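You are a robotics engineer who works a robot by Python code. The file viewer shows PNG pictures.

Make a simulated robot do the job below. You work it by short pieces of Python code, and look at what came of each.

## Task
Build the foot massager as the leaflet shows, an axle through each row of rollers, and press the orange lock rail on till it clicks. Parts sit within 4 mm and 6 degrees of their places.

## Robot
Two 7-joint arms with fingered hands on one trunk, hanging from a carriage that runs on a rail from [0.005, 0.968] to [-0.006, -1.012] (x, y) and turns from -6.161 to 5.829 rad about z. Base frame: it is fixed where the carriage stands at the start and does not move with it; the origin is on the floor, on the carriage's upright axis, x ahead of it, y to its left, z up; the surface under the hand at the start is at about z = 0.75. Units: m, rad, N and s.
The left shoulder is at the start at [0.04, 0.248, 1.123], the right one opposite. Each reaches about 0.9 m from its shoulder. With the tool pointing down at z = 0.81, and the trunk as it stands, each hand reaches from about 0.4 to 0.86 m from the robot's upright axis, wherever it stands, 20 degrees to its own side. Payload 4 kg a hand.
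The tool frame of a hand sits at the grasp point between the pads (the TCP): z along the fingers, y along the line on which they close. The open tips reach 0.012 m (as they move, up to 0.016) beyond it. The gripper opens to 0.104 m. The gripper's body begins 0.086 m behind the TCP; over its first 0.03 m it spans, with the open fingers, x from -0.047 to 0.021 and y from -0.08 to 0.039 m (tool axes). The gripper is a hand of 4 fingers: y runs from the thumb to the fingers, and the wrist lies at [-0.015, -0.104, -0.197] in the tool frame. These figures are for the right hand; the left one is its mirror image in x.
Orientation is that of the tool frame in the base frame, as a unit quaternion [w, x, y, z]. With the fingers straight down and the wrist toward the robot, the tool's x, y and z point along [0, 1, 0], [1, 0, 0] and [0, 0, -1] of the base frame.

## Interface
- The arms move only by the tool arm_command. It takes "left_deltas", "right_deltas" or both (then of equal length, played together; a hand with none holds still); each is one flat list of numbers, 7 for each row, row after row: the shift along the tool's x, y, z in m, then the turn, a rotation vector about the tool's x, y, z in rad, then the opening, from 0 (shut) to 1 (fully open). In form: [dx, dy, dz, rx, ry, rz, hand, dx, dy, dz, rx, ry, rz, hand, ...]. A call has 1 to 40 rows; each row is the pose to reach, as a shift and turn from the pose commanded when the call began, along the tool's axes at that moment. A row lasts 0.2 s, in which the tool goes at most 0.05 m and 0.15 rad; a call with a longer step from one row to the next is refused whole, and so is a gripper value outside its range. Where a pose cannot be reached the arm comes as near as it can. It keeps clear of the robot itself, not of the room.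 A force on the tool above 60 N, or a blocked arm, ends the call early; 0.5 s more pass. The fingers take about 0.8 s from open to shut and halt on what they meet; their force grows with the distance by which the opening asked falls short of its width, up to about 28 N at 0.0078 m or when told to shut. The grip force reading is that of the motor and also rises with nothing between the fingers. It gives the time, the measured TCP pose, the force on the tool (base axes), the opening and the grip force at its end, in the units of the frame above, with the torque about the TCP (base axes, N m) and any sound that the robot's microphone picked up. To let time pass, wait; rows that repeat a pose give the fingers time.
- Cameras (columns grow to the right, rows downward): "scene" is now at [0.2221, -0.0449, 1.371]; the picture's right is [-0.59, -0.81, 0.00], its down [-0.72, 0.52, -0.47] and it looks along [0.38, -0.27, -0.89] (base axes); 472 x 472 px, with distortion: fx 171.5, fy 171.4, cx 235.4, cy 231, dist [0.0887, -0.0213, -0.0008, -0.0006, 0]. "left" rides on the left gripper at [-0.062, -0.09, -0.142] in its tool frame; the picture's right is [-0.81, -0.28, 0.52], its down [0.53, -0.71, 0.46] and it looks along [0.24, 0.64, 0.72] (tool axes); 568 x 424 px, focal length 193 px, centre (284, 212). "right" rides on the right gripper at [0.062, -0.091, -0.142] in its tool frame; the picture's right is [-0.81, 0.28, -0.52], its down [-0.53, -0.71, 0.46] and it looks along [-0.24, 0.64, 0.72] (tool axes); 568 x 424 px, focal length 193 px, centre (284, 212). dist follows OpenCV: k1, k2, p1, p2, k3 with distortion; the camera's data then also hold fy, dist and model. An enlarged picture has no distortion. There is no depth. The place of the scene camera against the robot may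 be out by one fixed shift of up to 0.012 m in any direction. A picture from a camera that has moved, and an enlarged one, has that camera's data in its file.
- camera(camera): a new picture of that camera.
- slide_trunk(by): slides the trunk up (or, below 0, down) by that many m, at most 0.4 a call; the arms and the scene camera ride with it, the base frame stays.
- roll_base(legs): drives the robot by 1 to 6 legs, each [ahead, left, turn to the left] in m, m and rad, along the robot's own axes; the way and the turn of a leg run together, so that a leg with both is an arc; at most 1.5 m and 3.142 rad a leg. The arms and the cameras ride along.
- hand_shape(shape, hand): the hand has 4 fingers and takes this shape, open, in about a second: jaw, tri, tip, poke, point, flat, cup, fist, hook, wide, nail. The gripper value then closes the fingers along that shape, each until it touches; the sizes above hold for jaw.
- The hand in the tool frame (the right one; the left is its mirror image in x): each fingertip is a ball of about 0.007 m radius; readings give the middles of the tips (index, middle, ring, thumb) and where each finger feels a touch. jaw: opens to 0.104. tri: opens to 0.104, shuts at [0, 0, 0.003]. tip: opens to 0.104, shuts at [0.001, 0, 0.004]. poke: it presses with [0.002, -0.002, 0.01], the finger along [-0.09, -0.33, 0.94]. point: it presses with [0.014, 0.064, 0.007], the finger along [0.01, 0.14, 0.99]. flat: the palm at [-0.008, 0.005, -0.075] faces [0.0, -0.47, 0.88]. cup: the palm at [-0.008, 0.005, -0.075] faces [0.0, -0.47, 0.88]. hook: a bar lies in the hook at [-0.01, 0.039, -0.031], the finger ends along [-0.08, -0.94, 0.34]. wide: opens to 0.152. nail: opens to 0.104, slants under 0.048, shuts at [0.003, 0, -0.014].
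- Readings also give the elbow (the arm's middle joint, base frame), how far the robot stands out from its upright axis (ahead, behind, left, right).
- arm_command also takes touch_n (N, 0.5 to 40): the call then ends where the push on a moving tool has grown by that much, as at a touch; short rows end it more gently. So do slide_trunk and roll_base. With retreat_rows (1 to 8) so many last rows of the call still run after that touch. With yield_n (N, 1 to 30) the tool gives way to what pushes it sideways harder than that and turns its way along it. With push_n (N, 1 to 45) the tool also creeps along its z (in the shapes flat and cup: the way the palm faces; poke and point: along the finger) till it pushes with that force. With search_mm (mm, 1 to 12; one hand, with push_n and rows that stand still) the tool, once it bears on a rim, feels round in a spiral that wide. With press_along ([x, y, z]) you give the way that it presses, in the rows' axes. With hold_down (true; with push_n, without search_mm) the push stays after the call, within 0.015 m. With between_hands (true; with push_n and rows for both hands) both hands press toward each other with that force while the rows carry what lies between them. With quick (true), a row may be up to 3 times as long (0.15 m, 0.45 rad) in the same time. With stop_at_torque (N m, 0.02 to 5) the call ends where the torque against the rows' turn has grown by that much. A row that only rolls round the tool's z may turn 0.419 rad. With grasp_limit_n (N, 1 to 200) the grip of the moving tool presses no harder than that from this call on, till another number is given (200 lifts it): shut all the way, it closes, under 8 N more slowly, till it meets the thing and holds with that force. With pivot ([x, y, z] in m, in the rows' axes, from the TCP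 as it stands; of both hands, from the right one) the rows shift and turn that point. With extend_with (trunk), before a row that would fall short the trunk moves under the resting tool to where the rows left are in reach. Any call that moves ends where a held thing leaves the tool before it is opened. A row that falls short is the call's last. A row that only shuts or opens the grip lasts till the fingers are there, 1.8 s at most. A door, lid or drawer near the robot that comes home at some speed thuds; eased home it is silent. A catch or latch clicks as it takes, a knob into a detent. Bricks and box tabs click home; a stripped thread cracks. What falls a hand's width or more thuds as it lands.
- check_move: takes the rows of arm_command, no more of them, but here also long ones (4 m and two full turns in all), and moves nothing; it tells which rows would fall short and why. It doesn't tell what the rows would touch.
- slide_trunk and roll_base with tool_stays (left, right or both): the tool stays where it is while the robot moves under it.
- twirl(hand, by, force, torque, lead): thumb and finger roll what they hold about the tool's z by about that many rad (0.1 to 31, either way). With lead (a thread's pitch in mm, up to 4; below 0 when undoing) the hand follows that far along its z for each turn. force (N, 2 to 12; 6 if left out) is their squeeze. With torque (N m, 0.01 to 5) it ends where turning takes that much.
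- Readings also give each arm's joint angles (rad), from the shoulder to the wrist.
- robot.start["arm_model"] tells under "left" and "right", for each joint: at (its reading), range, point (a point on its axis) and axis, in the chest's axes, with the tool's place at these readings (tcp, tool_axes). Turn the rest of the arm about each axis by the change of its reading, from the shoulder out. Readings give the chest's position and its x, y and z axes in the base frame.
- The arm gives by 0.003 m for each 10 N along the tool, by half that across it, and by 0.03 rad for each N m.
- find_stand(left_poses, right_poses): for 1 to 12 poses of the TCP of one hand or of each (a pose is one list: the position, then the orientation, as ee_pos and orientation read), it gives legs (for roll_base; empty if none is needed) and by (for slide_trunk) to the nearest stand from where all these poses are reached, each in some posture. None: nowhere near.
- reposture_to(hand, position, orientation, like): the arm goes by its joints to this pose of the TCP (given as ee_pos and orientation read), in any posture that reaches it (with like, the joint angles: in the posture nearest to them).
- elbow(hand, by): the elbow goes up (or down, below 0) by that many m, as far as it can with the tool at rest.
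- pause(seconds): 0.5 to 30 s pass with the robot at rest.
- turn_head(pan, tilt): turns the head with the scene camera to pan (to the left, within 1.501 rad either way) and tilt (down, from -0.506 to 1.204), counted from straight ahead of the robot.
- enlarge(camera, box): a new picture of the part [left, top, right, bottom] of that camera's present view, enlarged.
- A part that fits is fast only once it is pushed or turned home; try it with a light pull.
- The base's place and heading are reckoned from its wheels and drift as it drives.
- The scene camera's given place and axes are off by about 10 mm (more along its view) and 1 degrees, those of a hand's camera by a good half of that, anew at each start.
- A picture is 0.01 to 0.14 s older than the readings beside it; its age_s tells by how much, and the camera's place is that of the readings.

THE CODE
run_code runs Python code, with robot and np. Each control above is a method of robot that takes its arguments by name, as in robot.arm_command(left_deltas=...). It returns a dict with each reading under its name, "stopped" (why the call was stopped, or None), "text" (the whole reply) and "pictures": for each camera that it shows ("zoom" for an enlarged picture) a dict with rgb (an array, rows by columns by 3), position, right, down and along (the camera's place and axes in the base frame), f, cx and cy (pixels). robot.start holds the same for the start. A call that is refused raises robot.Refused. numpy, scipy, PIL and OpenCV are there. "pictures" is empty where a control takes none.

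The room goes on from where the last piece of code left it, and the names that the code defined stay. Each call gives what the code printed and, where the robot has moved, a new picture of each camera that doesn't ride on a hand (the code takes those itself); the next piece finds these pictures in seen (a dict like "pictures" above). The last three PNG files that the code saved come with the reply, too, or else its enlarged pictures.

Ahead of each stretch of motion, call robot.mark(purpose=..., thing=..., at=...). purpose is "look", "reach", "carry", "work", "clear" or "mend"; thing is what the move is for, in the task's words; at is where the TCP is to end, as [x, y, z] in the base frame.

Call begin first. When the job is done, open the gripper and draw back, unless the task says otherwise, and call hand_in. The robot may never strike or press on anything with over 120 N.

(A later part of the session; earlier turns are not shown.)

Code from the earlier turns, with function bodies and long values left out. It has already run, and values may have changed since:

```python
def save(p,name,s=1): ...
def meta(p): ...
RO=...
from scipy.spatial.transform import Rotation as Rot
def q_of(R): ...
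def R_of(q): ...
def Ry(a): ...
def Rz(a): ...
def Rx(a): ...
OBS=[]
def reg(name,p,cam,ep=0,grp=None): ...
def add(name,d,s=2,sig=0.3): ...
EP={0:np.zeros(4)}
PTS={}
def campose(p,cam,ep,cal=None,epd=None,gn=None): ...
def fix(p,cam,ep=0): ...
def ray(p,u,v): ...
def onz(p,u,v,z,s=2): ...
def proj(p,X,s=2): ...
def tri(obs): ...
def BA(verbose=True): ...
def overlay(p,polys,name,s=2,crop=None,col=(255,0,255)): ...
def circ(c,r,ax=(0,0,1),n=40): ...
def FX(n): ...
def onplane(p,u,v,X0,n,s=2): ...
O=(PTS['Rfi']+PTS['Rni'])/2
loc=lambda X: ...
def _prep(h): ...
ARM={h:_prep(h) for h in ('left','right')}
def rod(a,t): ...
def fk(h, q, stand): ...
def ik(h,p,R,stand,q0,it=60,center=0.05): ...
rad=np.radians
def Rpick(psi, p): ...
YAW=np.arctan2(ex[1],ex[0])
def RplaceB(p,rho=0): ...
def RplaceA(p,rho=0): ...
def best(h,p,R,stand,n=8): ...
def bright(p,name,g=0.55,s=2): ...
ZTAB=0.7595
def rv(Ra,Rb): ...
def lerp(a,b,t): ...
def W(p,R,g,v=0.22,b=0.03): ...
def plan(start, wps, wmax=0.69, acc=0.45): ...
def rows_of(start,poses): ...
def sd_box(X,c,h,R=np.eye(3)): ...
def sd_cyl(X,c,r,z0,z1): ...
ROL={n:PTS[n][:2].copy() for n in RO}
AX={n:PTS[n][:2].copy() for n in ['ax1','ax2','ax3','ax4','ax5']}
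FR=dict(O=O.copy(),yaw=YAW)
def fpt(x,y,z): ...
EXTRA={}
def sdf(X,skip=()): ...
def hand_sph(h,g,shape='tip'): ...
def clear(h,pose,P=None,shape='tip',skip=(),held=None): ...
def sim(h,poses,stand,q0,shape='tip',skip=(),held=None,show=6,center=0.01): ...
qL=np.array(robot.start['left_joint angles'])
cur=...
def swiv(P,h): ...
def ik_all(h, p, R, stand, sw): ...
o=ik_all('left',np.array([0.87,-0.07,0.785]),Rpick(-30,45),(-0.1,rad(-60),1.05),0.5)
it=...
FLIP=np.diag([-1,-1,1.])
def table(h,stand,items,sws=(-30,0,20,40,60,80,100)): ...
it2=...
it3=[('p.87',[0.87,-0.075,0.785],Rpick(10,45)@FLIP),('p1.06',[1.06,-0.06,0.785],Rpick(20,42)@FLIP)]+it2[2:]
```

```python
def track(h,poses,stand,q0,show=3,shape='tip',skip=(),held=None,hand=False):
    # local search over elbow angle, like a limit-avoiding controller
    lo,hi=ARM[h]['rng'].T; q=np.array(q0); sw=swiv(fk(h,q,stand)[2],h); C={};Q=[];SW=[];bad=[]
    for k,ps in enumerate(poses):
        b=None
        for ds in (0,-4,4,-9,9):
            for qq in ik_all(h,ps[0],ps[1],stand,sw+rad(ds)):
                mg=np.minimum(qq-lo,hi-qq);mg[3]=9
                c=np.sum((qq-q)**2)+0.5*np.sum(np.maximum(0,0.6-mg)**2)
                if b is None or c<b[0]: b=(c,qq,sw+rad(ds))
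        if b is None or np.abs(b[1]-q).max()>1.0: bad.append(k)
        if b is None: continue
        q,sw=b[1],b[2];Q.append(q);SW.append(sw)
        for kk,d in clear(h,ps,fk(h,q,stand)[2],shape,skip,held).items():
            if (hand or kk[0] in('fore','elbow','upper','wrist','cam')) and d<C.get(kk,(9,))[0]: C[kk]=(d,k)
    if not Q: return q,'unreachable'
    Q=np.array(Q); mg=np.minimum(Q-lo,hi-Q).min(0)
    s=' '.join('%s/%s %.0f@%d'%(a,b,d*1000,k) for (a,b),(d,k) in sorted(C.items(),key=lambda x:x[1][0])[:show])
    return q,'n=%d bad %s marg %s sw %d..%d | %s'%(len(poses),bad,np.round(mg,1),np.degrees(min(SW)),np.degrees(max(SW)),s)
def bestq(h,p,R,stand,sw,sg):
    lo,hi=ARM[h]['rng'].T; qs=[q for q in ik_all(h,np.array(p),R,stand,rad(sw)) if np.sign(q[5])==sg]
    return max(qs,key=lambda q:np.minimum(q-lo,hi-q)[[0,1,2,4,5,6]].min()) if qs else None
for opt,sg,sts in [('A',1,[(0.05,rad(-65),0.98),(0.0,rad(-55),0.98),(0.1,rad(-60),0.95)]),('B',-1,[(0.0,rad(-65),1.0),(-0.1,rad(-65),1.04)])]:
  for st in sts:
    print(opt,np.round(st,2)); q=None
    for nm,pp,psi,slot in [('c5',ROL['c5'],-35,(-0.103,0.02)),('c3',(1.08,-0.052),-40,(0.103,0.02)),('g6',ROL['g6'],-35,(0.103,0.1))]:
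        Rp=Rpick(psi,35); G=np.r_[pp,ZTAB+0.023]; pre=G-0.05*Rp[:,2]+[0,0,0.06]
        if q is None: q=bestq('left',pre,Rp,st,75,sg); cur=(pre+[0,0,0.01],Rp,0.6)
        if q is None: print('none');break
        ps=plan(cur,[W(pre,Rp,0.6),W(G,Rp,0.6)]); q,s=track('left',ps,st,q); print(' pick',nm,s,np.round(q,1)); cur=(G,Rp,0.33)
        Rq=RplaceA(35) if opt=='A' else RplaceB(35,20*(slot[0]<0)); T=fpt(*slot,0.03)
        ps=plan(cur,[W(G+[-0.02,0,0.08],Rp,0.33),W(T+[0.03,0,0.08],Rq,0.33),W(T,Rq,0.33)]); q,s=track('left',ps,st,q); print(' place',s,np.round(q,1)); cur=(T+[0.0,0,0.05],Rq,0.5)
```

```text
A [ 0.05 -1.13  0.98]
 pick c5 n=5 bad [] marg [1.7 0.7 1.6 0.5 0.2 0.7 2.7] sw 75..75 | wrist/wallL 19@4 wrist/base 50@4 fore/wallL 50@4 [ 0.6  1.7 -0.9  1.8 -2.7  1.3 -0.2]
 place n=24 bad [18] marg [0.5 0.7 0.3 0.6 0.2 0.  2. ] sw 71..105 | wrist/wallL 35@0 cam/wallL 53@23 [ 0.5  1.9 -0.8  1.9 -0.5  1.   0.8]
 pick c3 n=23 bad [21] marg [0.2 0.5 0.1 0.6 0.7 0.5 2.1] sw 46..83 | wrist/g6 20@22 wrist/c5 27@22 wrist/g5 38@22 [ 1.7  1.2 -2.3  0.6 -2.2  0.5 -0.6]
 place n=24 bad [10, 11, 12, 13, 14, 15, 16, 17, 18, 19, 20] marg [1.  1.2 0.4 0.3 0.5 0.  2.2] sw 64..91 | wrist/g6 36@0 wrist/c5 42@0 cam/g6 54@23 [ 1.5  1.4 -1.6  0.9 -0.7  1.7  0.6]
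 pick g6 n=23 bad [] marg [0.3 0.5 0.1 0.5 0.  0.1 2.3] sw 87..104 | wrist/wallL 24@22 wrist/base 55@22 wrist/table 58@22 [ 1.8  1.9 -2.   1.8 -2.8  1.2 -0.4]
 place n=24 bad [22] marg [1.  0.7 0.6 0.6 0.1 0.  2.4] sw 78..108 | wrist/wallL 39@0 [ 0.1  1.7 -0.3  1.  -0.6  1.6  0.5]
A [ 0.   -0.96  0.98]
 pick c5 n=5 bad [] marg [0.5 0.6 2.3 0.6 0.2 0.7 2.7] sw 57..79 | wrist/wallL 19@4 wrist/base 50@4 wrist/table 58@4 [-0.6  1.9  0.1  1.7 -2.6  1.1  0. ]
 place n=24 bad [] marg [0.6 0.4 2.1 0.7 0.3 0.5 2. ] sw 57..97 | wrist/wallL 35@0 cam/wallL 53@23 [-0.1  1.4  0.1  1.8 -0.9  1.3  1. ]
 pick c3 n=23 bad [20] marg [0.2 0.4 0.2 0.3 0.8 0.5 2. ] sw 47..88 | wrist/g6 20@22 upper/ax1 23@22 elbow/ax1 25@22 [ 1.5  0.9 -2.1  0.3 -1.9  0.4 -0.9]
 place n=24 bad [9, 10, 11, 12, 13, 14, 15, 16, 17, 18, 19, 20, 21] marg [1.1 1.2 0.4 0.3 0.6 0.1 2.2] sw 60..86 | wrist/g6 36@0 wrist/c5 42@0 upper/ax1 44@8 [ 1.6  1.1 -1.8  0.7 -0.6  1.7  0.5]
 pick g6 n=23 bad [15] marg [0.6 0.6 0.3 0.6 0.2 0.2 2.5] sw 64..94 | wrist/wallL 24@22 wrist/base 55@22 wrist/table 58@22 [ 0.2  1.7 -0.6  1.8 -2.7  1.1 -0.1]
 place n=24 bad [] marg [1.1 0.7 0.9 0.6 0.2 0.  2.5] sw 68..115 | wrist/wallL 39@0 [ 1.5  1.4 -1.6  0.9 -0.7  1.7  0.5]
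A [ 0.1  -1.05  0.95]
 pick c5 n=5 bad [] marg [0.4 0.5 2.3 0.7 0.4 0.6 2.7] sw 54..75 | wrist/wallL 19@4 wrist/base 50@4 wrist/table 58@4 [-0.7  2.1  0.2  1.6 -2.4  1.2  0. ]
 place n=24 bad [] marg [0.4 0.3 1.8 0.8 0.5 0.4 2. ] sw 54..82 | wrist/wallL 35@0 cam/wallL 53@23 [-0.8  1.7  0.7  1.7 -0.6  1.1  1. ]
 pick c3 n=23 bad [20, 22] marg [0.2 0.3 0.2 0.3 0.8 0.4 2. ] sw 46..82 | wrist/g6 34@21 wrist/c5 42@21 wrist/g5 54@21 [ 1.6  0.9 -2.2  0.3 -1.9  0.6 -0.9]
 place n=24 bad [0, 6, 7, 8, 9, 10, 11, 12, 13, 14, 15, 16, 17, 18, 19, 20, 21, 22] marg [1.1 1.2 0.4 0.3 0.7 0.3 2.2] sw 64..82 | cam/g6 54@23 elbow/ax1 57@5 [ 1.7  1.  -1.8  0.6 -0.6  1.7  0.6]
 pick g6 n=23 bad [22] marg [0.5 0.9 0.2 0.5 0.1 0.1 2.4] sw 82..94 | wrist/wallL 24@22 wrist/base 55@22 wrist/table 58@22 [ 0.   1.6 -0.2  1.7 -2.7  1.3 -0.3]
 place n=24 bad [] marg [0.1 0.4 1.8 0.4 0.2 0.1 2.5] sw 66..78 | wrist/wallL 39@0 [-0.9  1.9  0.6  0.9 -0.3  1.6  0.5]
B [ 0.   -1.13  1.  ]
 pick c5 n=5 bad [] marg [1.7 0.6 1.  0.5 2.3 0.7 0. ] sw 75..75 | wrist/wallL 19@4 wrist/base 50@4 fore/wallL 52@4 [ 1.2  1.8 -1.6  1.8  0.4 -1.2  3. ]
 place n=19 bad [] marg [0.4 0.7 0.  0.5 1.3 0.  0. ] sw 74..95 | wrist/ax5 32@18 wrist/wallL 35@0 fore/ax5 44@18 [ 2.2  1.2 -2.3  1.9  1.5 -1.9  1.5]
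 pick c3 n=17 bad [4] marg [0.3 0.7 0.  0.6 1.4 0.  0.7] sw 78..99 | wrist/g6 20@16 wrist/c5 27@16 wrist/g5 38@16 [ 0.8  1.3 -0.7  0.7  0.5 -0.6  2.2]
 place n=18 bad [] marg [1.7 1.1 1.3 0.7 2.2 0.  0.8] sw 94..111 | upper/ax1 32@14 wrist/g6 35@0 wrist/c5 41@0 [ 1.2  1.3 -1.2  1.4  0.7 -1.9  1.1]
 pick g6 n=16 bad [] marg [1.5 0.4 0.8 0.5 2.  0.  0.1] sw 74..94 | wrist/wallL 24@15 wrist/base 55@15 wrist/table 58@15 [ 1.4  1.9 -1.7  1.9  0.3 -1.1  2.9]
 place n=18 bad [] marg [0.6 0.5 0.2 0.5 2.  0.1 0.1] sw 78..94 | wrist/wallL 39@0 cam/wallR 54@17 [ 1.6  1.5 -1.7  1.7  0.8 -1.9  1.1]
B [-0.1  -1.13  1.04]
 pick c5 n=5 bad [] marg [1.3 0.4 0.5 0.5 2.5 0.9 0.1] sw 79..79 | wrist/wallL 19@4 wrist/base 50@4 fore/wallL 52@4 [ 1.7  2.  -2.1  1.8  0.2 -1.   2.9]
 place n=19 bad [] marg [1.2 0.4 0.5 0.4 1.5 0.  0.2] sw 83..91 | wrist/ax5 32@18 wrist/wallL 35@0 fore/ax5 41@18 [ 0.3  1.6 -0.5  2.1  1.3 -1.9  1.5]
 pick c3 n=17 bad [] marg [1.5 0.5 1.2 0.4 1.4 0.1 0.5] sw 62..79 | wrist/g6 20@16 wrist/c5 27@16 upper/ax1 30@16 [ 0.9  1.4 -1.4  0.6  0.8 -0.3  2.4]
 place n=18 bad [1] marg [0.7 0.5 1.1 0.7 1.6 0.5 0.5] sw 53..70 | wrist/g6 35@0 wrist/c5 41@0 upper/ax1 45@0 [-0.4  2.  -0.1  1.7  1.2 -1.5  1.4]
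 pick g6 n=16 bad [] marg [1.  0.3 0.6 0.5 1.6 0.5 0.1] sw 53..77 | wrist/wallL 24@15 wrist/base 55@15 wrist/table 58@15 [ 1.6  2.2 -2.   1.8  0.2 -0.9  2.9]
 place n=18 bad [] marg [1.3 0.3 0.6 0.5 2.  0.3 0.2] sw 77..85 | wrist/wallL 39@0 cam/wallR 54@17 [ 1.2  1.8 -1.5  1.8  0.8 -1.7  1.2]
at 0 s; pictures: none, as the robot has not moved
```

```python
import time,itertools
lo,hi=ARM['left']['rng'].T
def score(p,Rs,st,sg):
    b=(-1,None,None,None)
    for ri,R in enumerate(Rs):
        for sw in range(30,131,15):
            for q in ik_all('left',np.array(p),R,st,rad(sw)):
                if np.sign(q[5])!=sg or q[1]>np.pi/2: continue
                mg=np.minimum(q-lo,hi-q); mg[3]=min(hi[3]-q[3],q[3]); s=min(mg.min(),np.pi/2-q[1]+0.1,abs(q[5])+0.1)
                if s>b[0]:
                    P=fk('left',q,st)[2]
                    X=np.vstack([P[3]+(P[5]-P[3])*t for t in (0,.25,.5,.75)]+[P[1]+(P[3]-P[1])*t for t in (.6,.8)])
                    d=min(sd_box(X,np.array([0.488,-0.11,0.84]),np.array([0.009,0.108,0.082])).min(),sd_box(X,np.array([0.893,-0.323,0.76]),np.array([0.44,0.379,0.04])).min())-0.065
                    if d>0.02: b=(s,sw,ri,q)
    return b
t0=time.time();out=[]
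PK=[Rpick(a,35) for a in (-25,-50)]
for opt,sg in (('A',1),('B',-1)):
  for yb,hd,z in itertools.product((-0.25,-0.15,-0.05,0.05),(-35,-50,-65),(0.98,1.06)):
    st=(yb,rad(hd),z); s=[score([1.04,-0.05,0.783],PK,st,sg)]
    if s[0][0]<0: continue
    s+=[score([0.88,0,0.783],PK,st,sg),score([0.89,-0.14,0.783],PK,st,sg)]
    for sl in ((-0.103,0.02),(0.103,0.02),(-0.103,0.1)):
        s.append(score(fpt(*sl,0.04),[RplaceA(35) if opt=='A' else RplaceB(35,15*(sl[0]<0))],st,sg))
    out.append((min(x[0] for x in s),opt,yb,hd,z,[(round(float(x[0]),2),x[1],x[2]) for x in s]))
for o in sorted(out,key=lambda o:-o[0])[:16]: print(o)
print(time.time()-t0)
```

```text
(np.float64(0.18430848056628313), 'B', 0.05, -50, 0.98, [(0.61, 90, 1), (0.63, 120, 1), (0.39, 90, 1), (0.18, 60, 0), (0.34, 60, 0), (0.22, 60, 0)])
(np.float64(0.1489056689268784), 'B', -0.05, -50, 1.06, [(0.52, 120, 1), (0.75, 120, 1), (0.54, 105, 1), (0.2, 60, 0), (0.31, 75, 0), (0.15, 75, 0)])
(np.float64(0.12946536417873133), 'A', -0.15, -50, 0.98, [(0.35, 90, 1), (0.29, 105, 1), (0.19, 75, 0), (0.39, 105, 0), (0.18, 75, 0), (0.13, 120, 0)])
(np.float64(0.12204540984175472), 'A', -0.05, -50, 0.98, [(0.5, 75, 1), (0.12, 90, 1), (0.24, 75, 0), (0.39, 120, 0), (0.26, 75, 0), (0.41, 105, 0)])
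(np.float64(0.11208356369935424), 'B', 0.05, -65, 1.06, [(0.6, 120, 1), (0.62, 120, 1), (0.47, 105, 1), (0.11, 75, 0), (0.26, 75, 0), (0.12, 75, 0)])
(np.float64(0.054923883982219035), 'A', -0.15, -50, 1.06, [(0.36, 60, 0), (0.16, 120, 1), (0.05, 75, 0), (0.48, 105, 0), (0.27, 60, 0), (0.25, 105, 0)])
(np.float64(0.052212026333616546), 'A', -0.15, -65, 1.06, [(0.36, 90, 1), (0.32, 120, 1), (0.05, 30, 0), (0.07, 105, 0), (0.19, 90, 0), (0.07, 120, 0)])
(np.float64(0.052085533320682664), 'B', -0.05, -50, 0.98, [(0.56, 105, 0), (0.66, 120, 1), (0.31, 90, 1), (0.18, 60, 0), (0.23, 75, 0), (0.05, 75, 0)])
(np.float64(0.04466185367478692), 'A', -0.05, -65, 0.98, [(0.37, 105, 1), (0.17, 120, 1), (0.04, 90, 0), (0.34, 120, 0), (0.16, 105, 0), (0.22, 120, 0)])
(np.float64(0.03885484043762899), 'A', 0.05, -65, 0.98, [(0.31, 75, 0), (0.04, 105, 1), (0.26, 75, 0), (0.47, 120, 0), (0.32, 75, 0), (0.38, 120, 0)])
(np.float64(0.022396806937351688), 'A', -0.05, -65, 1.06, [(0.28, 60, 0), (0.02, 120, 1), (0.07, 75, 0), (0.38, 120, 0), (0.23, 90, 0), (0.26, 120, 0)])
(np.float64(0.021426035174918923), 'B', 0.05, -65, 0.98, [(0.48, 105, 0), (0.56, 120, 1), (0.23, 90, 1), (0.04, 60, 0), (0.18, 75, 0), (0.02, 75, 0)])
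(np.float64(0.01635897152138943), 'A', -0.05, -50, 1.06, [(0.45, 60, 0), (0.02, 75, 0), (0.27, 60, 0), (0.44, 120, 0), (0.34, 60, 0), (0.5, 105, 0)])
(-1, 'A', -0.25, -50, 1.06, [(0.34, 60, 0), (0.51, 120, 1), (-1.0, None, None), (-1.0, None, None), (0.12, 60, 0), (0.11, 105, 0)])
(-1, 'A', -0.25, -65, 1.06, [(0.17, 75, 0), (0.1, 105, 1), (-1.0, None, None), (-1.0, None, None), (0.03, 90, 0), (-1.0, None, None)])
(-1, 'A', -0.15, -65, 0.98, [(0.07, 30, 0), (0.02, 105, 1), (-1.0, None, None), (-1.0, None, None), (-1.0, None, None), (0.03, 120, 0)])
7.283472776412964
at 0 s; pictures: none, as the robot has not moved
```

```python
SWS=np.arange(20,135,8)
def dp(h,poses,st,sg0=None,q0=None,dq=0.6,ret=False):
    lo,hi=ARM[h]['rng'].T; prev=None; hist=[]
    for ps in poses:
        N=[]
        for sw in SWS:
            for q in ik_all(h,ps[0],ps[1],st,rad(sw if h=='left' else -sw)):
                mg=np.minimum(q-lo,hi-q); mg[3]=hi[3]-q[3]+0.1
                N.append((q,mg.min(),sw))
        if not N: return -1,None
        Q=np.array([n[0] for n in N]); M=np.array([n[1] for n in N])
        if prev is None:
            V=M.copy(); bk=None
            if sg0: V[np.sign(Q[:,5])!=sg0]=-1
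            if q0 is not None: V[np.abs(Q-q0).max(1)>dq]=-1
        else:
            D=np.abs(Q[:,None]-prev[0][None]).max(2); S=np.where(D<dq,prev[1][None]-0.002*D,-1); bk=S.argmax(1); V=np.minimum(S.max(1),M)
        prev=(Q,V); hist.append((Q,bk,[n[2] for n in N]))
    i=prev[1].argmax(); v=prev[1][i]; path=[]
    for Q,bk,sw in hist[::-1]:
        path.append(np.r_[Q[i],sw[i]]); i=bk[i] if bk is not None else 0
    return v,np.array(path[::-1])
def cyc(pp,psi,slot,opt):
    Rp=Rpick(psi,35); G=np.r_[pp,ZTAB+0.023]; Rq=RplaceA(35) if opt=='A' else RplaceB(35,18*(slot[0]<0)); T=fpt(*slot,0.03)
    return [(G,Rp,.3)]+plan((G,Rp,0.3),[W(G+[-0.02,0,0.08],Rp,0.33),W(T+[0.02,0,0.08],Rq,0.33),W(T,Rq,0.33)],acc=5)
t0=time.time();out=[]
for opt,sg,psn in (('A',1,0),('B',-1,-45)):
  cs=[cyc([1.05,-0.05],-35,(-0.103,0.02),opt),cyc([0.88,0],psn,(0.103,0.02),opt),cyc([0.89,-0.14],psn-10,(-0.103,0.1),opt)]
  for yb,hd,z in itertools.product((-0.12,-0.04,0.04),(-42,-52,-65),(0.97,1.04)):
    st=(yb,rad(hd),z); s=[]
    for c in cs:
        s.append(dp('left',c,st,sg)[0])
        if s[-1]<0: break
    out.append((round(float(min(s)),2),opt,yb,hd,z,np.round(s,2).tolist()))
for o in sorted(out,key=lambda o:-o[0])[:18]: print(o)
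print(time.time()-t0)
```

```text
(0.28, 'B', -0.04, -65, 0.97, [0.3, 0.36, 0.28])
(0.27, 'B', -0.12, -52, 0.97, [0.27, 0.36, 0.3])
(0.25, 'B', 0.04, -65, 0.97, [0.25, 0.27, 0.3])
(0.23, 'B', -0.04, -65, 1.04, [0.36, 0.37, 0.23])
(0.22, 'A', -0.12, -65, 1.04, [0.31, 0.23, 0.22])
(0.2, 'B', -0.12, -65, 0.97, [0.29, 0.2, 0.27])
(0.18, 'A', -0.04, -65, 1.04, [0.18, 0.29, 0.23])
(0.18, 'B', -0.12, -65, 1.04, [0.18, 0.26, 0.29])
(0.17, 'A', -0.04, -65, 0.97, [0.43, 0.17, 0.35])
(0.17, 'B', -0.04, -52, 1.04, [0.17, 0.32, 0.31])
(0.15, 'A', 0.04, -65, 0.97, [0.18, 0.15, 0.21])
(0.14, 'B', 0.04, -65, 1.04, [0.28, 0.17, 0.14])
(0.13, 'B', -0.12, -42, 1.04, [0.2, 0.39, 0.13])
(0.13, 'B', 0.04, -52, 0.97, [0.15, 0.31, 0.13])
(0.12, 'A', -0.12, -65, 0.97, [0.37, 0.12, 0.17])
(0.11, 'A', -0.04, -52, 1.04, [0.27, 0.11, 0.11])
(0.11, 'B', -0.12, -42, 0.97, [0.17, 0.33, 0.11])
(0.11, 'B', -0.04, -52, 0.97, [0.11, 0.26, 0.27])
67.04093885421753
at 0 s; pictures: none, as the robot has not moved
```

```python
robot.mark(purpose='look',thing='room beside the robot',at=[0.486,0.078,1.078])
r=robot.turn_head(pan=-1.45,tilt=0.95)
print(r['text'])
p=robot.camera(camera='scene')['pictures']['scene']
pol=[]
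for rr in (0.65,):
    for z in (0.0,):
        t=np.linspace(-3.0,0,40); pol.append(np.stack([rr*np.cos(t),rr*np.sin(t),0*t+z],1))
pol.append(np.array([[-0.65,y,0] for y in np.linspace(-1.5,0,10)]))
q=dict(p); q['rgb']=(np.clip(p['rgb']/255.,0,1)**0.6*255).astype(np.uint8)
overlay(q,pol,'a.png')
```

```text
clock: 1.6
left_ee_pos: [0.4859, 0.0783, 1.078]
left_orientation: [0.0, 0.707, 0.707, 0.0]
left_wrist_force: [1.1, 0.2, 0.2]
left_torque: [-0.03, -0.03, -0.04]
left_width: 0.1036
left_finger_force: 0.0
left_shape: jaw
left_fingertips: [[-0.0061, 0.0581, 0.0039], [0.0117, 0.0592, 0.0044], [0.028, 0.0596, -0.0002], [0.0005, -0.0596, 0.0023]]
left_joint angles: [1.34, 0.485, -0.885, 2.047, 0.925, -2.011, 1.14]
left_elbow: [0.3322, 0.378, 1.0742]
right_ee_pos: [0.4328, -0.3656, 1.0124]
right_orientation: [0.0, 0.708, 0.707, -0.001]
right_wrist_force: [0.1, 0.2, 0.0]
right_torque: [-0.03, 0.05, -0.01]
right_width: 0.1036
right_finger_force: 0.1
right_shape: jaw
right_fingertips: [[0.0055, 0.058, 0.0037], [-0.012, 0.0594, 0.0043], [-0.0282, 0.0591, 0.0002], [-0.0001, -0.0589, 0.0021]]
right_joint angles: [0.387, 1.988, -0.258, 2.314, 1.532, -0.911, 0.756]
right_elbow: [0.0195, -0.5489, 1.2473]
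trunk travel left (down, up): [-0.325, 0.438]
robot x, y, heading: [-0.0023, 0.0, 0.0]
stands out: [0.562, 0.094, 0.456, 0.63]
chest position: [-0.0002, -0.0003, 1.122]
chest axes: [[1.0, 0.0, 0.0], [0.0, 1.0, 0.0], [0.0, 0.0, 1.0]]
head pan, tilt: [-1.452, 0.949]
at 2 s; pictures: scene, a.png
```

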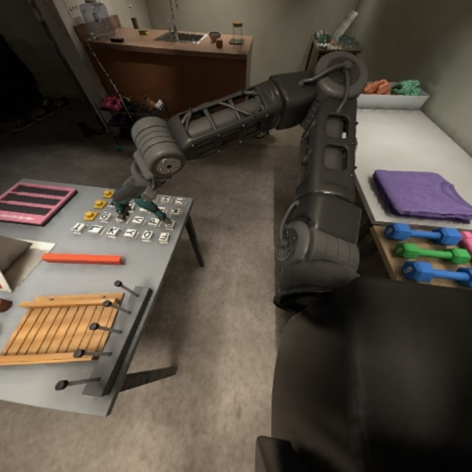

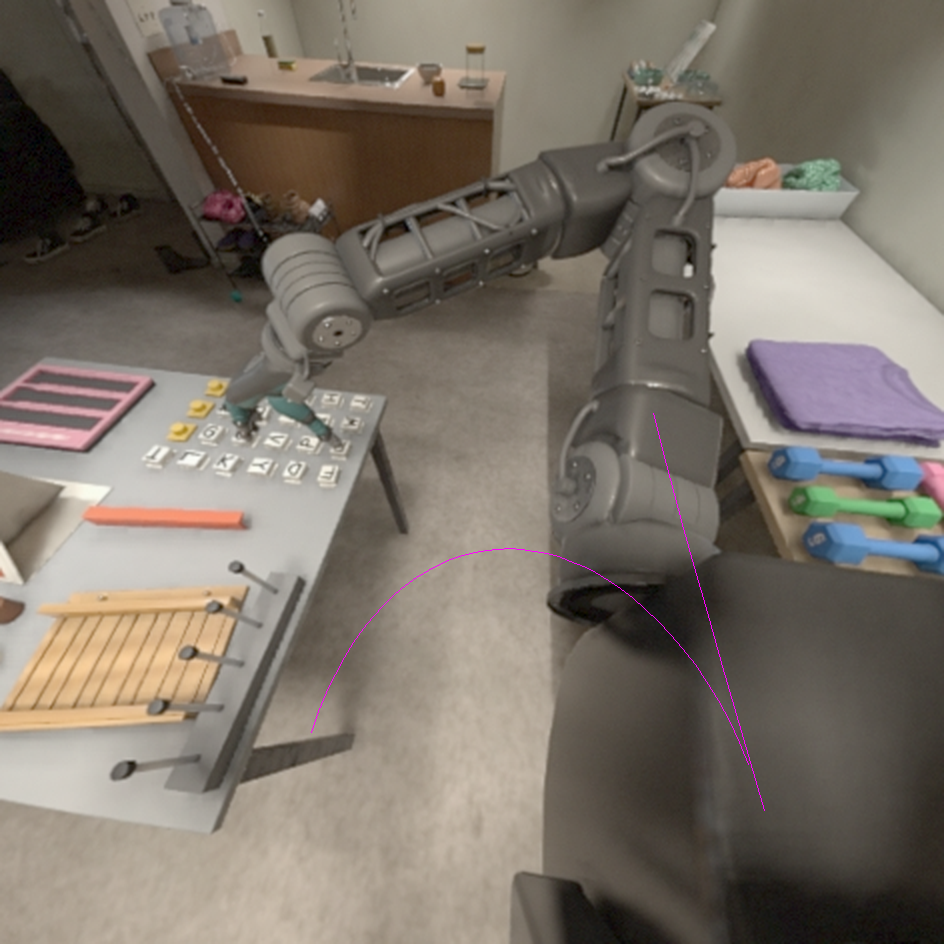

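```python
zs1=robot.enlarge(camera='scene',box=[0,245,150,395])['pictures']['zoom']; reg('zs1',zs1,'scene',0,'s1'); save(zs1,'b.png',2)
robot.mark(purpose='reach',thing='cream roller',at=[0.45,-0.2,1.078])
r=robot.roll_base(legs=[[0,0,rad(-33)]])
def brief(r,h='left'):
    print('stopped',r['stopped'],'| clock',r['clock'],'base',r['robot x, y, heading'],'chest',r['chest position'])
    for hh in ([h] if isinstance(h,str) else h):
        print(hh,r[hh+'_ee_pos'],r[hh+'_orientation'],'F',r[hh+'_wrist_force'],'T',r[hh+'_torque'],'w',r[hh+'_width'],'gf',r[hh+'_finger_force'],'q',r[hh+'_joint angles'],'elb',r[hh+'_elbow'])
    known=('clock','left_ee','left_or','left_wr','left_to'+'r','left_wi','left_fing','left_sh','left_jo','left_el','right_ee','right_or','right_wr','right_tor','right_wi','right_fing','right_sh','right_jo','right_el','trunk','robot x','stands','chest','head')
    for l in r['text'].split('\n'):
        if not l.startswith(known): print('  >',l)
brief(r,['left','right'])
p=robot.camera(camera='scene')['pictures']['scene']; bright(p,'a.png',0.7,1.5)
```

```text
stopped None | clock 3.6 base [0.002, 0.0025, -0.574] chest [-0.0, -0.0002, 1.122]
left [0.4493, -0.2002, 1.0786] [0.0, 0.879, 0.477, 0.0] F [0.6, 0.5, -0.1] T [0.01, 0.02, 0.01] w 0.1036 gf 0.0 q [1.34, 0.485, -0.885, 2.046, 0.925, -2.011, 1.14] elb [0.4868, 0.1362, 1.0728]
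right [0.1631, -0.5425, 1.0123] [-0.001, 0.879, 0.476, 0.0] F [0.2, -0.5, -0.1] T [-0.04, -0.01, -0.03] w 0.1036 gf 0.1 q [0.389, 1.988, -0.26, 2.314, 1.532, -0.911, 0.756] elb [-0.2823, -0.4679, 1.2484]
at 4 s; pictures: scene, b.png, a.png
```

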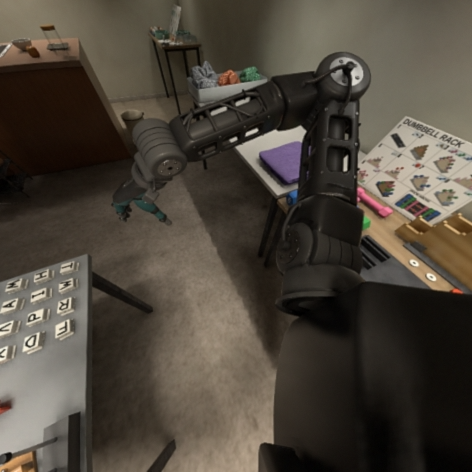

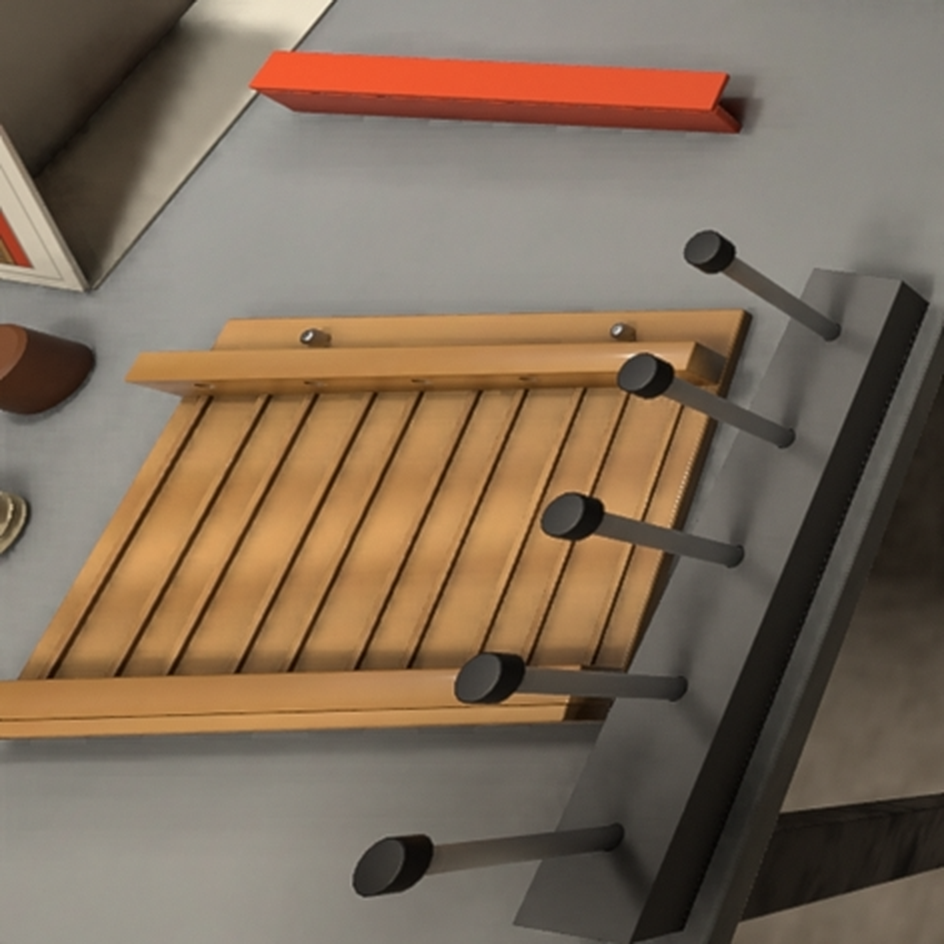

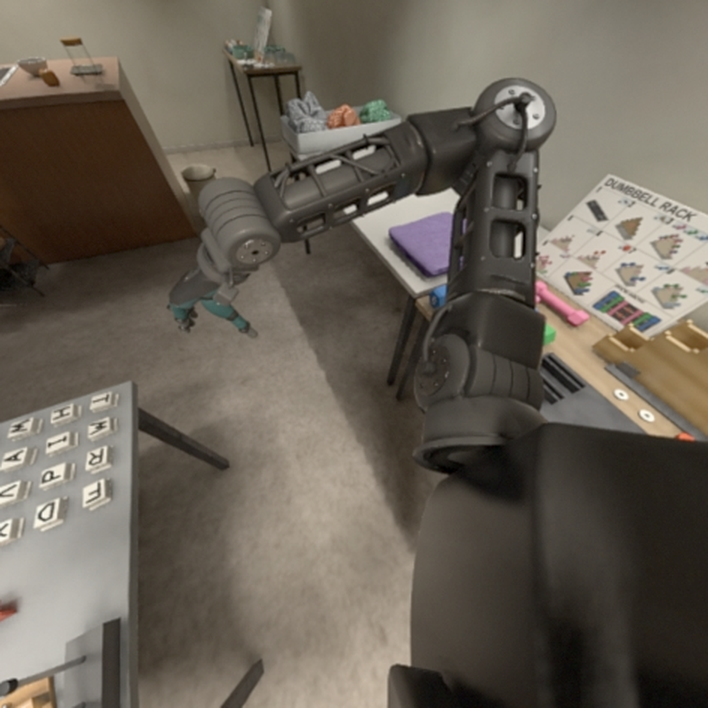

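```python
add('zs1',dict(Rfi=(125,379),Rfo=(138,353),Rno=(696,342),Bf=(228,320),Bn=(746,310),Df=(309,335),Dn=(619,330),ax5=(703,250),ax4=(639,376),ax3=(565,516),ax2=(482,678),ax1=(384,868),rFL=(249,88),rFR=(274,51),rNL=(716,108),rNR=(729,73),rNLb=(738,133),rFLb=(297,112),leafN=(90,292)))
CMD={}; LAST={}
def meas(r,h): return (np.array(r[h+'_ee_pos']),R_of(r[h+'_orientation']),r[h+'_width']/0.104)
def sync(r,hs=('left','right')):
    LAST['r']=r
    for h in hs:
        m=meas(r,h); CMD[h]=(m[0],m[1],CMD[h][2] if h in CMD else 1.0)
def stand_of(r):
    return (r['chest position'][1],np.arctan2(r['chest axes'][0][1],r['chest axes'][0][0]),r['chest position'][2])
def chk(h,ps):
    c=robot.check_move(**{h+'_deltas':rows_of(CMD[h],ps)}); return c['text']
def run(h,ps,**kw):
    r=None
    for i in range(0,len(ps),40):
        part=ps[i:i+40]
        r=robot.arm_command(**{h+'_deltas':rows_of(CMD[h],part)},**kw); LAST['r']=r
        if r['stopped']:
            m=meas(r,h); CMD[h]=(m[0],m[1],part[-1][2]); break
        CMD[h]=part[-1]
    m=meas(r,h); print('  off: pos',np.round((m[0]-ps[-1][0])*1000,1),'rot',np.round(np.degrees(Rot.from_matrix(m[1]@ps[-1][1].T).as_rotvec()),2))
    return r
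robot.mark(purpose='reach',thing='cream roller',at=[0.68,-0.05,0.96])
r=robot.hand_shape(shape='tip',hand='left'); sync(r); print(r['left_fingertips'],r['left_width'])
ps=plan(CMD['left'],[W([0.68,-0.05,0.96],Rpick(-50,48),0.6)])
print(chk('left',ps)); print(track('left',ps,stand_of(r),r['left_joint angles'],hand=True))
```

```text
[[0.0001, 0.058, 0.0018], [0.0088, -0.0043, -0.0447], [0.0247, -0.0066, -0.0515], [0.0005, -0.0596, 0.0023]] 0.0978
every row is in reach
left fingertips at the last pose, as now bent (base frame): [[0.726, -0.014, 0.958], [0.654, -0.024, 0.988], [0.641, -0.013, 0.983], [0.636, -0.089, 0.958]]
(array([ 0.9495,  1.089 , -0.9411,  2.0969,  0.4377, -1.5874,  2.3278]), 'n=12 bad [] marg [1.5 1.  1.5 0.3 1.9 0.1 0.7] sw 105..113 | ')
at 5 s; pictures: scene
```

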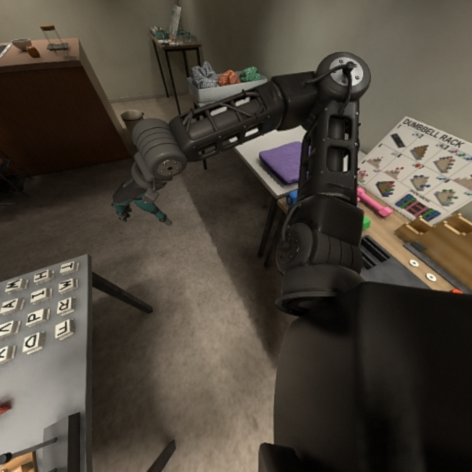

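```python
l1=robot.camera(camera='left')['pictures']['left']
r=run('left',ps); brief(r)
r=robot.roll_base(legs=[[0,0,rad(-32)]],tool_stays='left'); brief(r); 
r=robot.turn_head(pan=1.1,tilt=0.85); sync(r)
l2=robot.camera(camera='left')['pictures']['left']; save(l2,'a.png',2)
print(r['right_ee_pos'],r['right_elbow'])
```

```text
off: pos [ 1.2  0.7 -0.3] rot [ 0.02 -0.2  -0.15]
stopped None | clock 9.5 base [0.002, 0.0025, -0.574] chest [0.0013, 0.0001, 1.1208]
left [0.6812, -0.0493, 0.9597] [0.326, 0.396, 0.845, -0.151] F [0.3, 0.9, -1.0] T [0.0, 0.0, 0.01] w 0.064 gf 0.1 q [0.948, 1.086, -0.939, 2.098, 0.433, -1.59, 2.327] elb [0.4442, 0.3336, 1.0352]
  > left joints allow a turn about the tool's z of: [1.745, -1.047]
stopped None | clock 14.5 base [0.002, 0.0011, -1.131] chest [-0.0006, 0.0004, 1.1232]
left [0.681, -0.0481, 0.9602] [0.326, 0.396, 0.845, -0.151] F [0.8, 0.7, -0.1] T [-0.03, -0.03, 0.0] w 0.064 gf 0.0 q [0.859, 2.25, -1.201, 2.482, 0.635, -1.169, 2.847] elb [0.433, 0.3023, 1.2492]
[-0.1475, -0.547, 1.0121] [-0.4878, -0.2553, 1.2501]
at 17 s; pictures: scene, a.png
```

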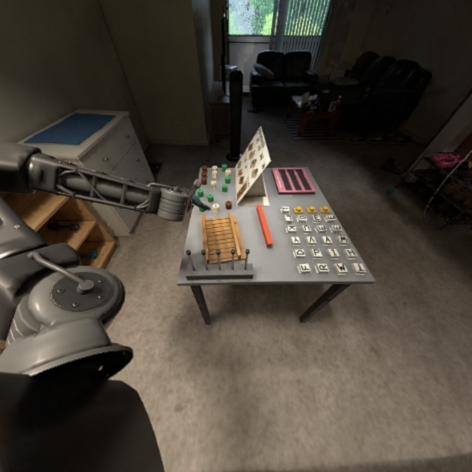

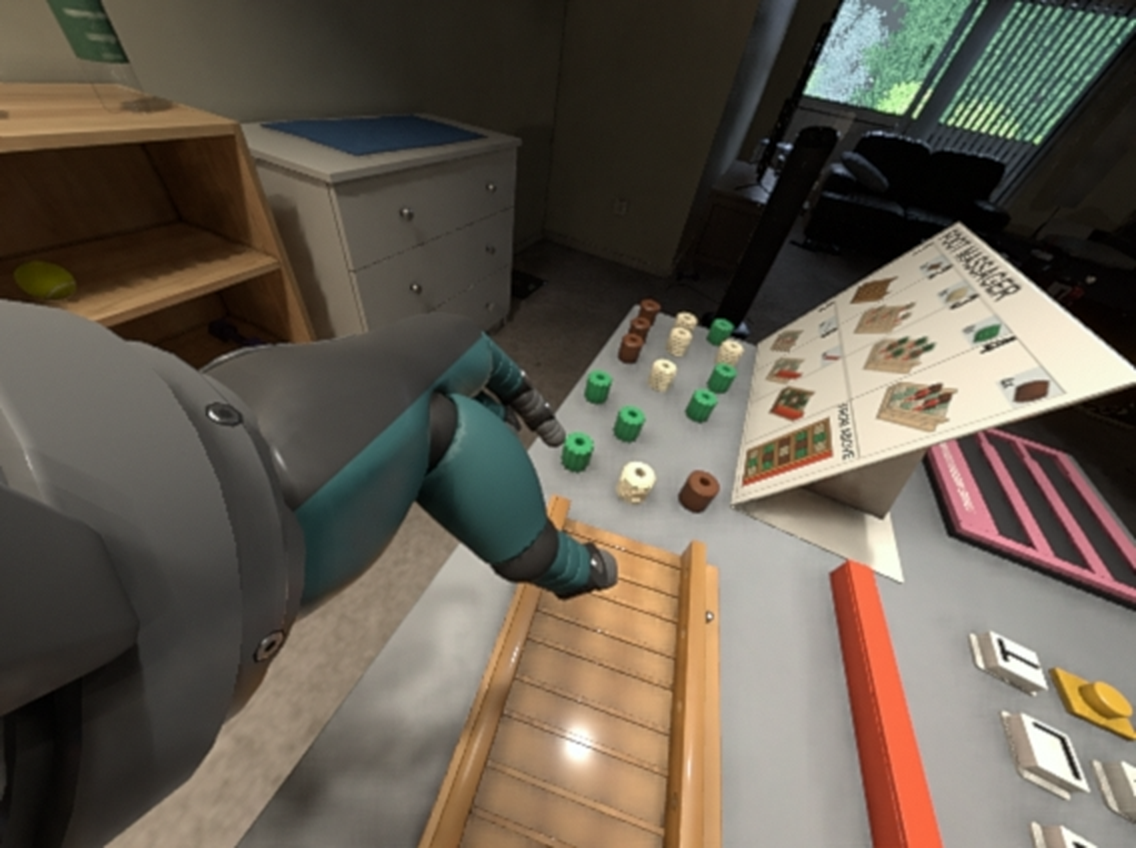

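```python
def Z(cam,box,name,ep,grp,f=None,g=0.8):
    p=robot.enlarge(camera=cam,box=[int(b) for b in box])['pictures']['zoom']; reg(name,p,cam,ep,grp)
    if f: bright(p,f,g)
    return p
EPN=2
Z('left',[265,140,395,300],'l2a',2,'l2','a.png')
Z('left',[205,255,485,424],'l2b',2,'l2','b.png')
Z('scene',[170,160,295,290],'s2a',2,'s2','c.png');
```

```text
at 17 s; pictures: a.png, b.png, c.png
```

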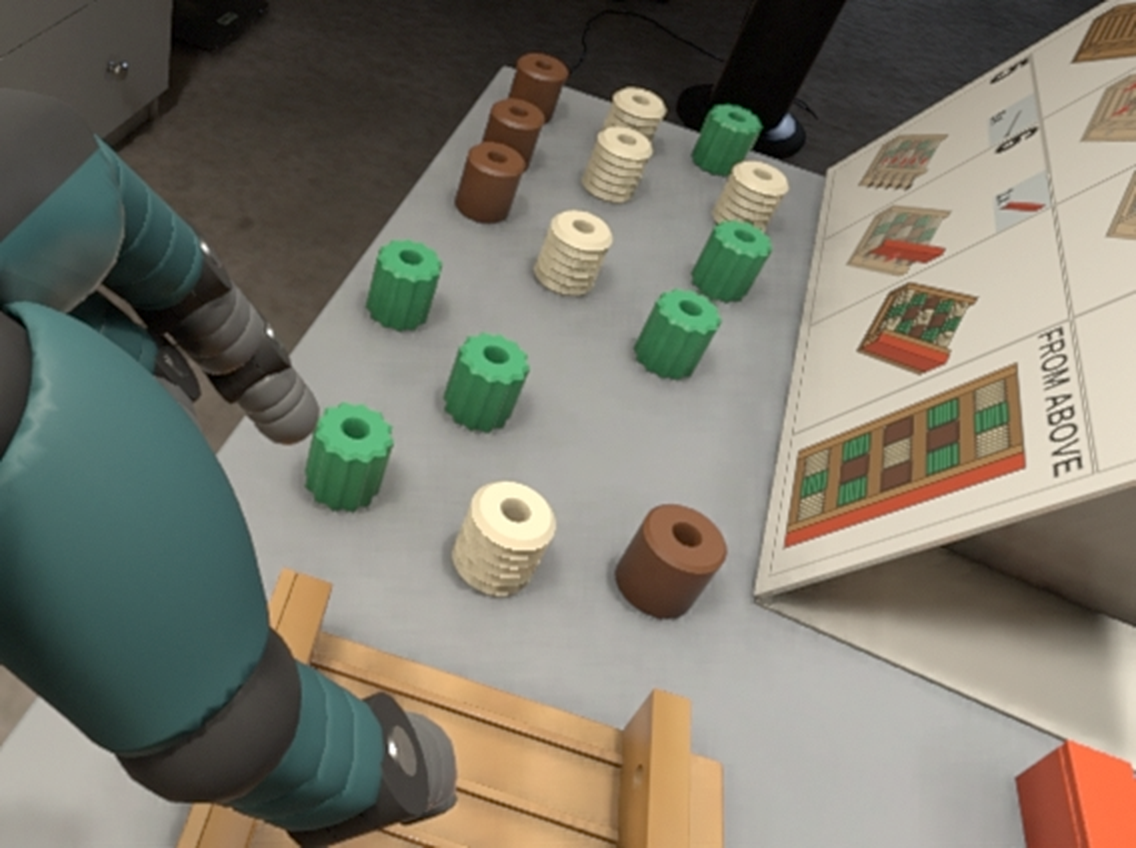

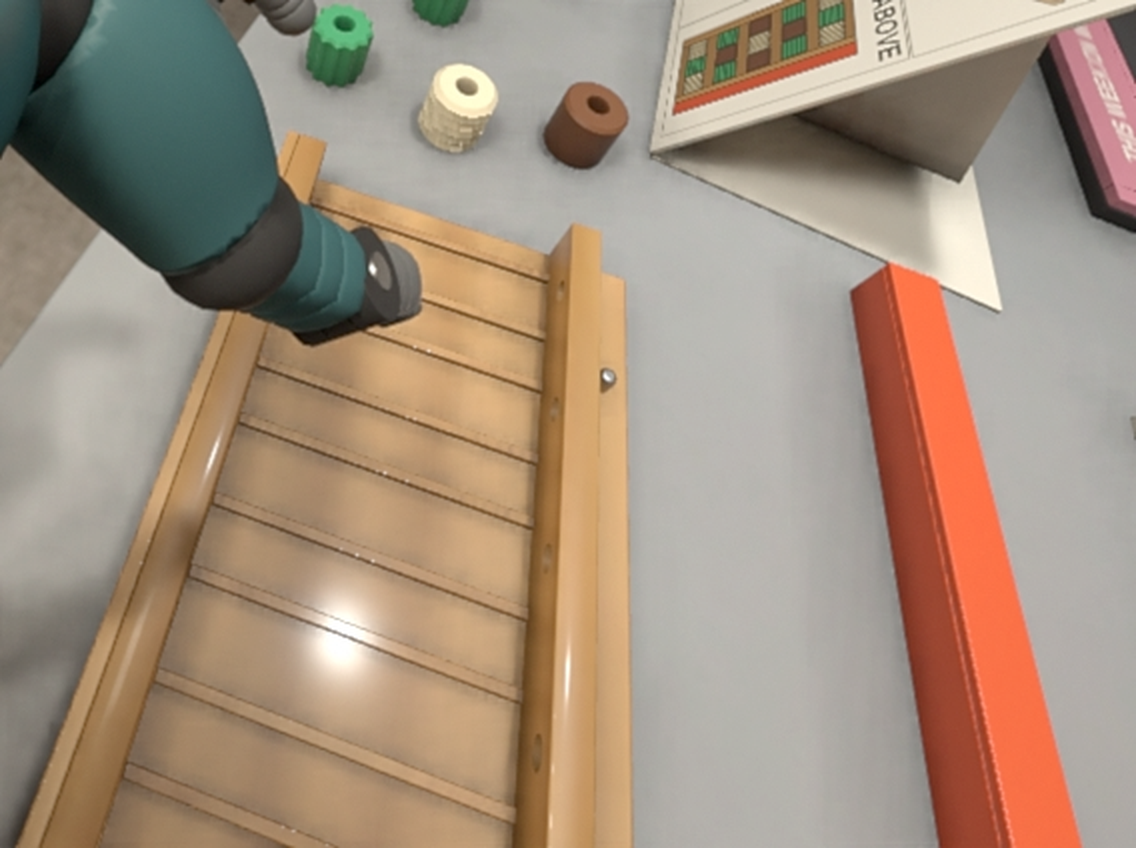

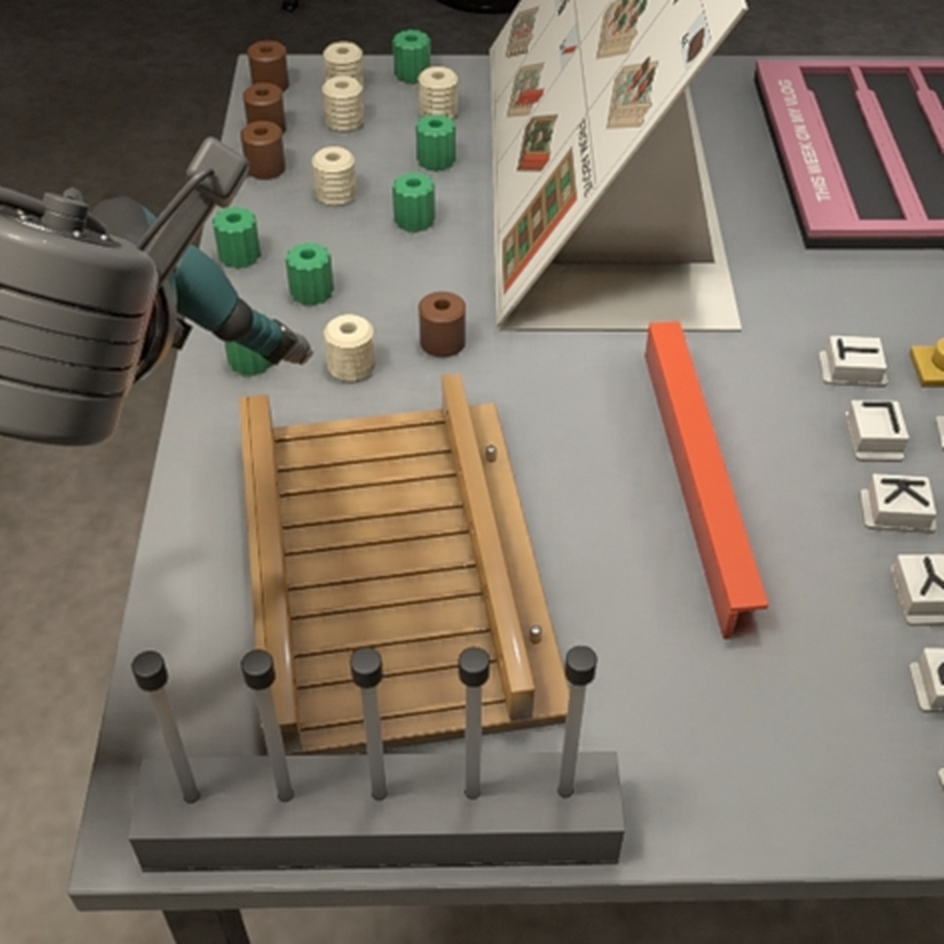

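```python
add('l2a',dict(b1=(543,65),b2=(520,112),b3=(498,157),c1=(640,99),c2=(627,139),c3=(584,227),g1=(736,116),c4=(762,173),g2=(744,236),g3=(691,307),g4=(410,257),g5=(495,355),g6=(354,428),c5=(515,510),b4=(686,534),t4=(505,65),leafN=(755,599),Lfo=(283,569),Lfi=(331,584),Rfi=(655,689),Rfo=(691,700),Bf=(723,763),rFL=(1069,741),rFLb=(1016,778)))
add('l2b',dict(Lfo=(290,133),Lfi=(326,143),Rfi=(574,224),Rfo=(602,232),Bf=(625,279),Df=(607,376),rFL=(891,263),rFR=(938,279),rFLb=(851,292),leafB=(1001,310),leafN=(650,154),c5=(466,86),b4=(597,104),g6=(343,24)))
add('s2a',dict(b1=(267,47),b2=(263,90),b3=(261,129),c1=(342,49),c2=(342,83),c3=(333,156),g1=(412,37),c4=(438,74),g2=(436,123),g3=(414,182),g4=(235,217),g5=(309,253),c5=(348,326),b4=(442,304),t4=(239,55),t1=(70,893),Lfo=(241,398),Lfi=(268,395),Rfi=(442,376),Rfo=(461,374),Bf=(495,404),Rni=(510,691),Rno=(534,688),Bn=(568,713),Df=(491,450),Dn=(536,631),rFL=(650,323),rFR=(680,322),rNL=(730,606),rNR=(767,605),rNLb=(726,637),leafB=(741,329),leafN=(498,327),ax1=(148,664),ax2=(257,662),ax3=(366,661),ax4=(474,660),ax5=(581,658)))
OBS[:]=[o for o in OBS if not o[1].startswith('HR') and o[1]!='leafF']
ZT=[0.75,0.02]
BA()
for n in ['Rfi','Rni','Lfi','Lno','c5','c3','g1','rNL','rFL','t1','t4','ax1','ax5']: print(n,PTS[n])
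r=LAST['r']; m=meas(r,'left'); tips=m[0]+np.array(r['left_fingertips'])@m[1].T
def W2(X,ep):  # base(reported) -> world
    e=EP.get(ep,np.zeros(4)); return X@Rz(e[3]).T+e[:3]
def ball(p,c,r): return circ(c,r,c-p['position'])
pa=FX('l2a'); overlay(pa,[ball(pa,t,0.007) for t in W2(tips,2)],'a.png')
pa=FX('s2a'); overlay(pa,[ball(pa,t,0.007) for t in W2(tips,2)]+[ball(pa,W2(np.array(l2['position']),2),0.005)],'b.png',4,(0,200,900,900))
```

```text
zt 0.7483657739921048 rms 0.1667665283453733 {'scene': array([ 0.0029,  0.002 , -0.0012, -0.0029,  0.0155, -0.0093]), 'left': array([-0.001 ,  0.0031,  0.0033,  0.0086, -0.005 ,  0.0073]), 'right': array([-0.0104,  0.0018,  0.0067, -0.0032,  0.0029,  0.0059])} {0: array([0., 0., 0., 0.]), 2: array([-0.0025, -0.0011,  0.0003,  0.0019])}
[('zl2', 'Lno', [-0.54, 0.55]), ('pl', 't1', [0.51, 1.21]), ('zs1', 'Rfo', [0.71, 0.01]), ('zs1', 'rNL', [-0.75, 0.12]), ('s2a', 'Bn', [0.81, 0.02])]
Rfi [ 0.8131 -0.1484  0.7889]
Rni [ 0.5508 -0.1852  0.7886]
Lfi [ 0.796  -0.028   0.7886]
Lno [ 0.5304 -0.0481  0.7893]
c5 [ 0.8699 -0.0798  0.7853]
c3 [ 1.0904 -0.058   0.7853]
g1 [ 1.2892 -0.1221  0.7853]
rNL [ 0.6142 -0.3229  0.7793]
rFL [ 0.8785 -0.3029  0.7792]
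t1 [0.4563 0.0527 0.7483]
t4 [1.3248 0.0481 0.7484]
ax1 [ 0.491  -0.0129  0.9094]
ax5 [ 0.49   -0.2114  0.9094]
at 17 s; pictures: a.png, b.png
```

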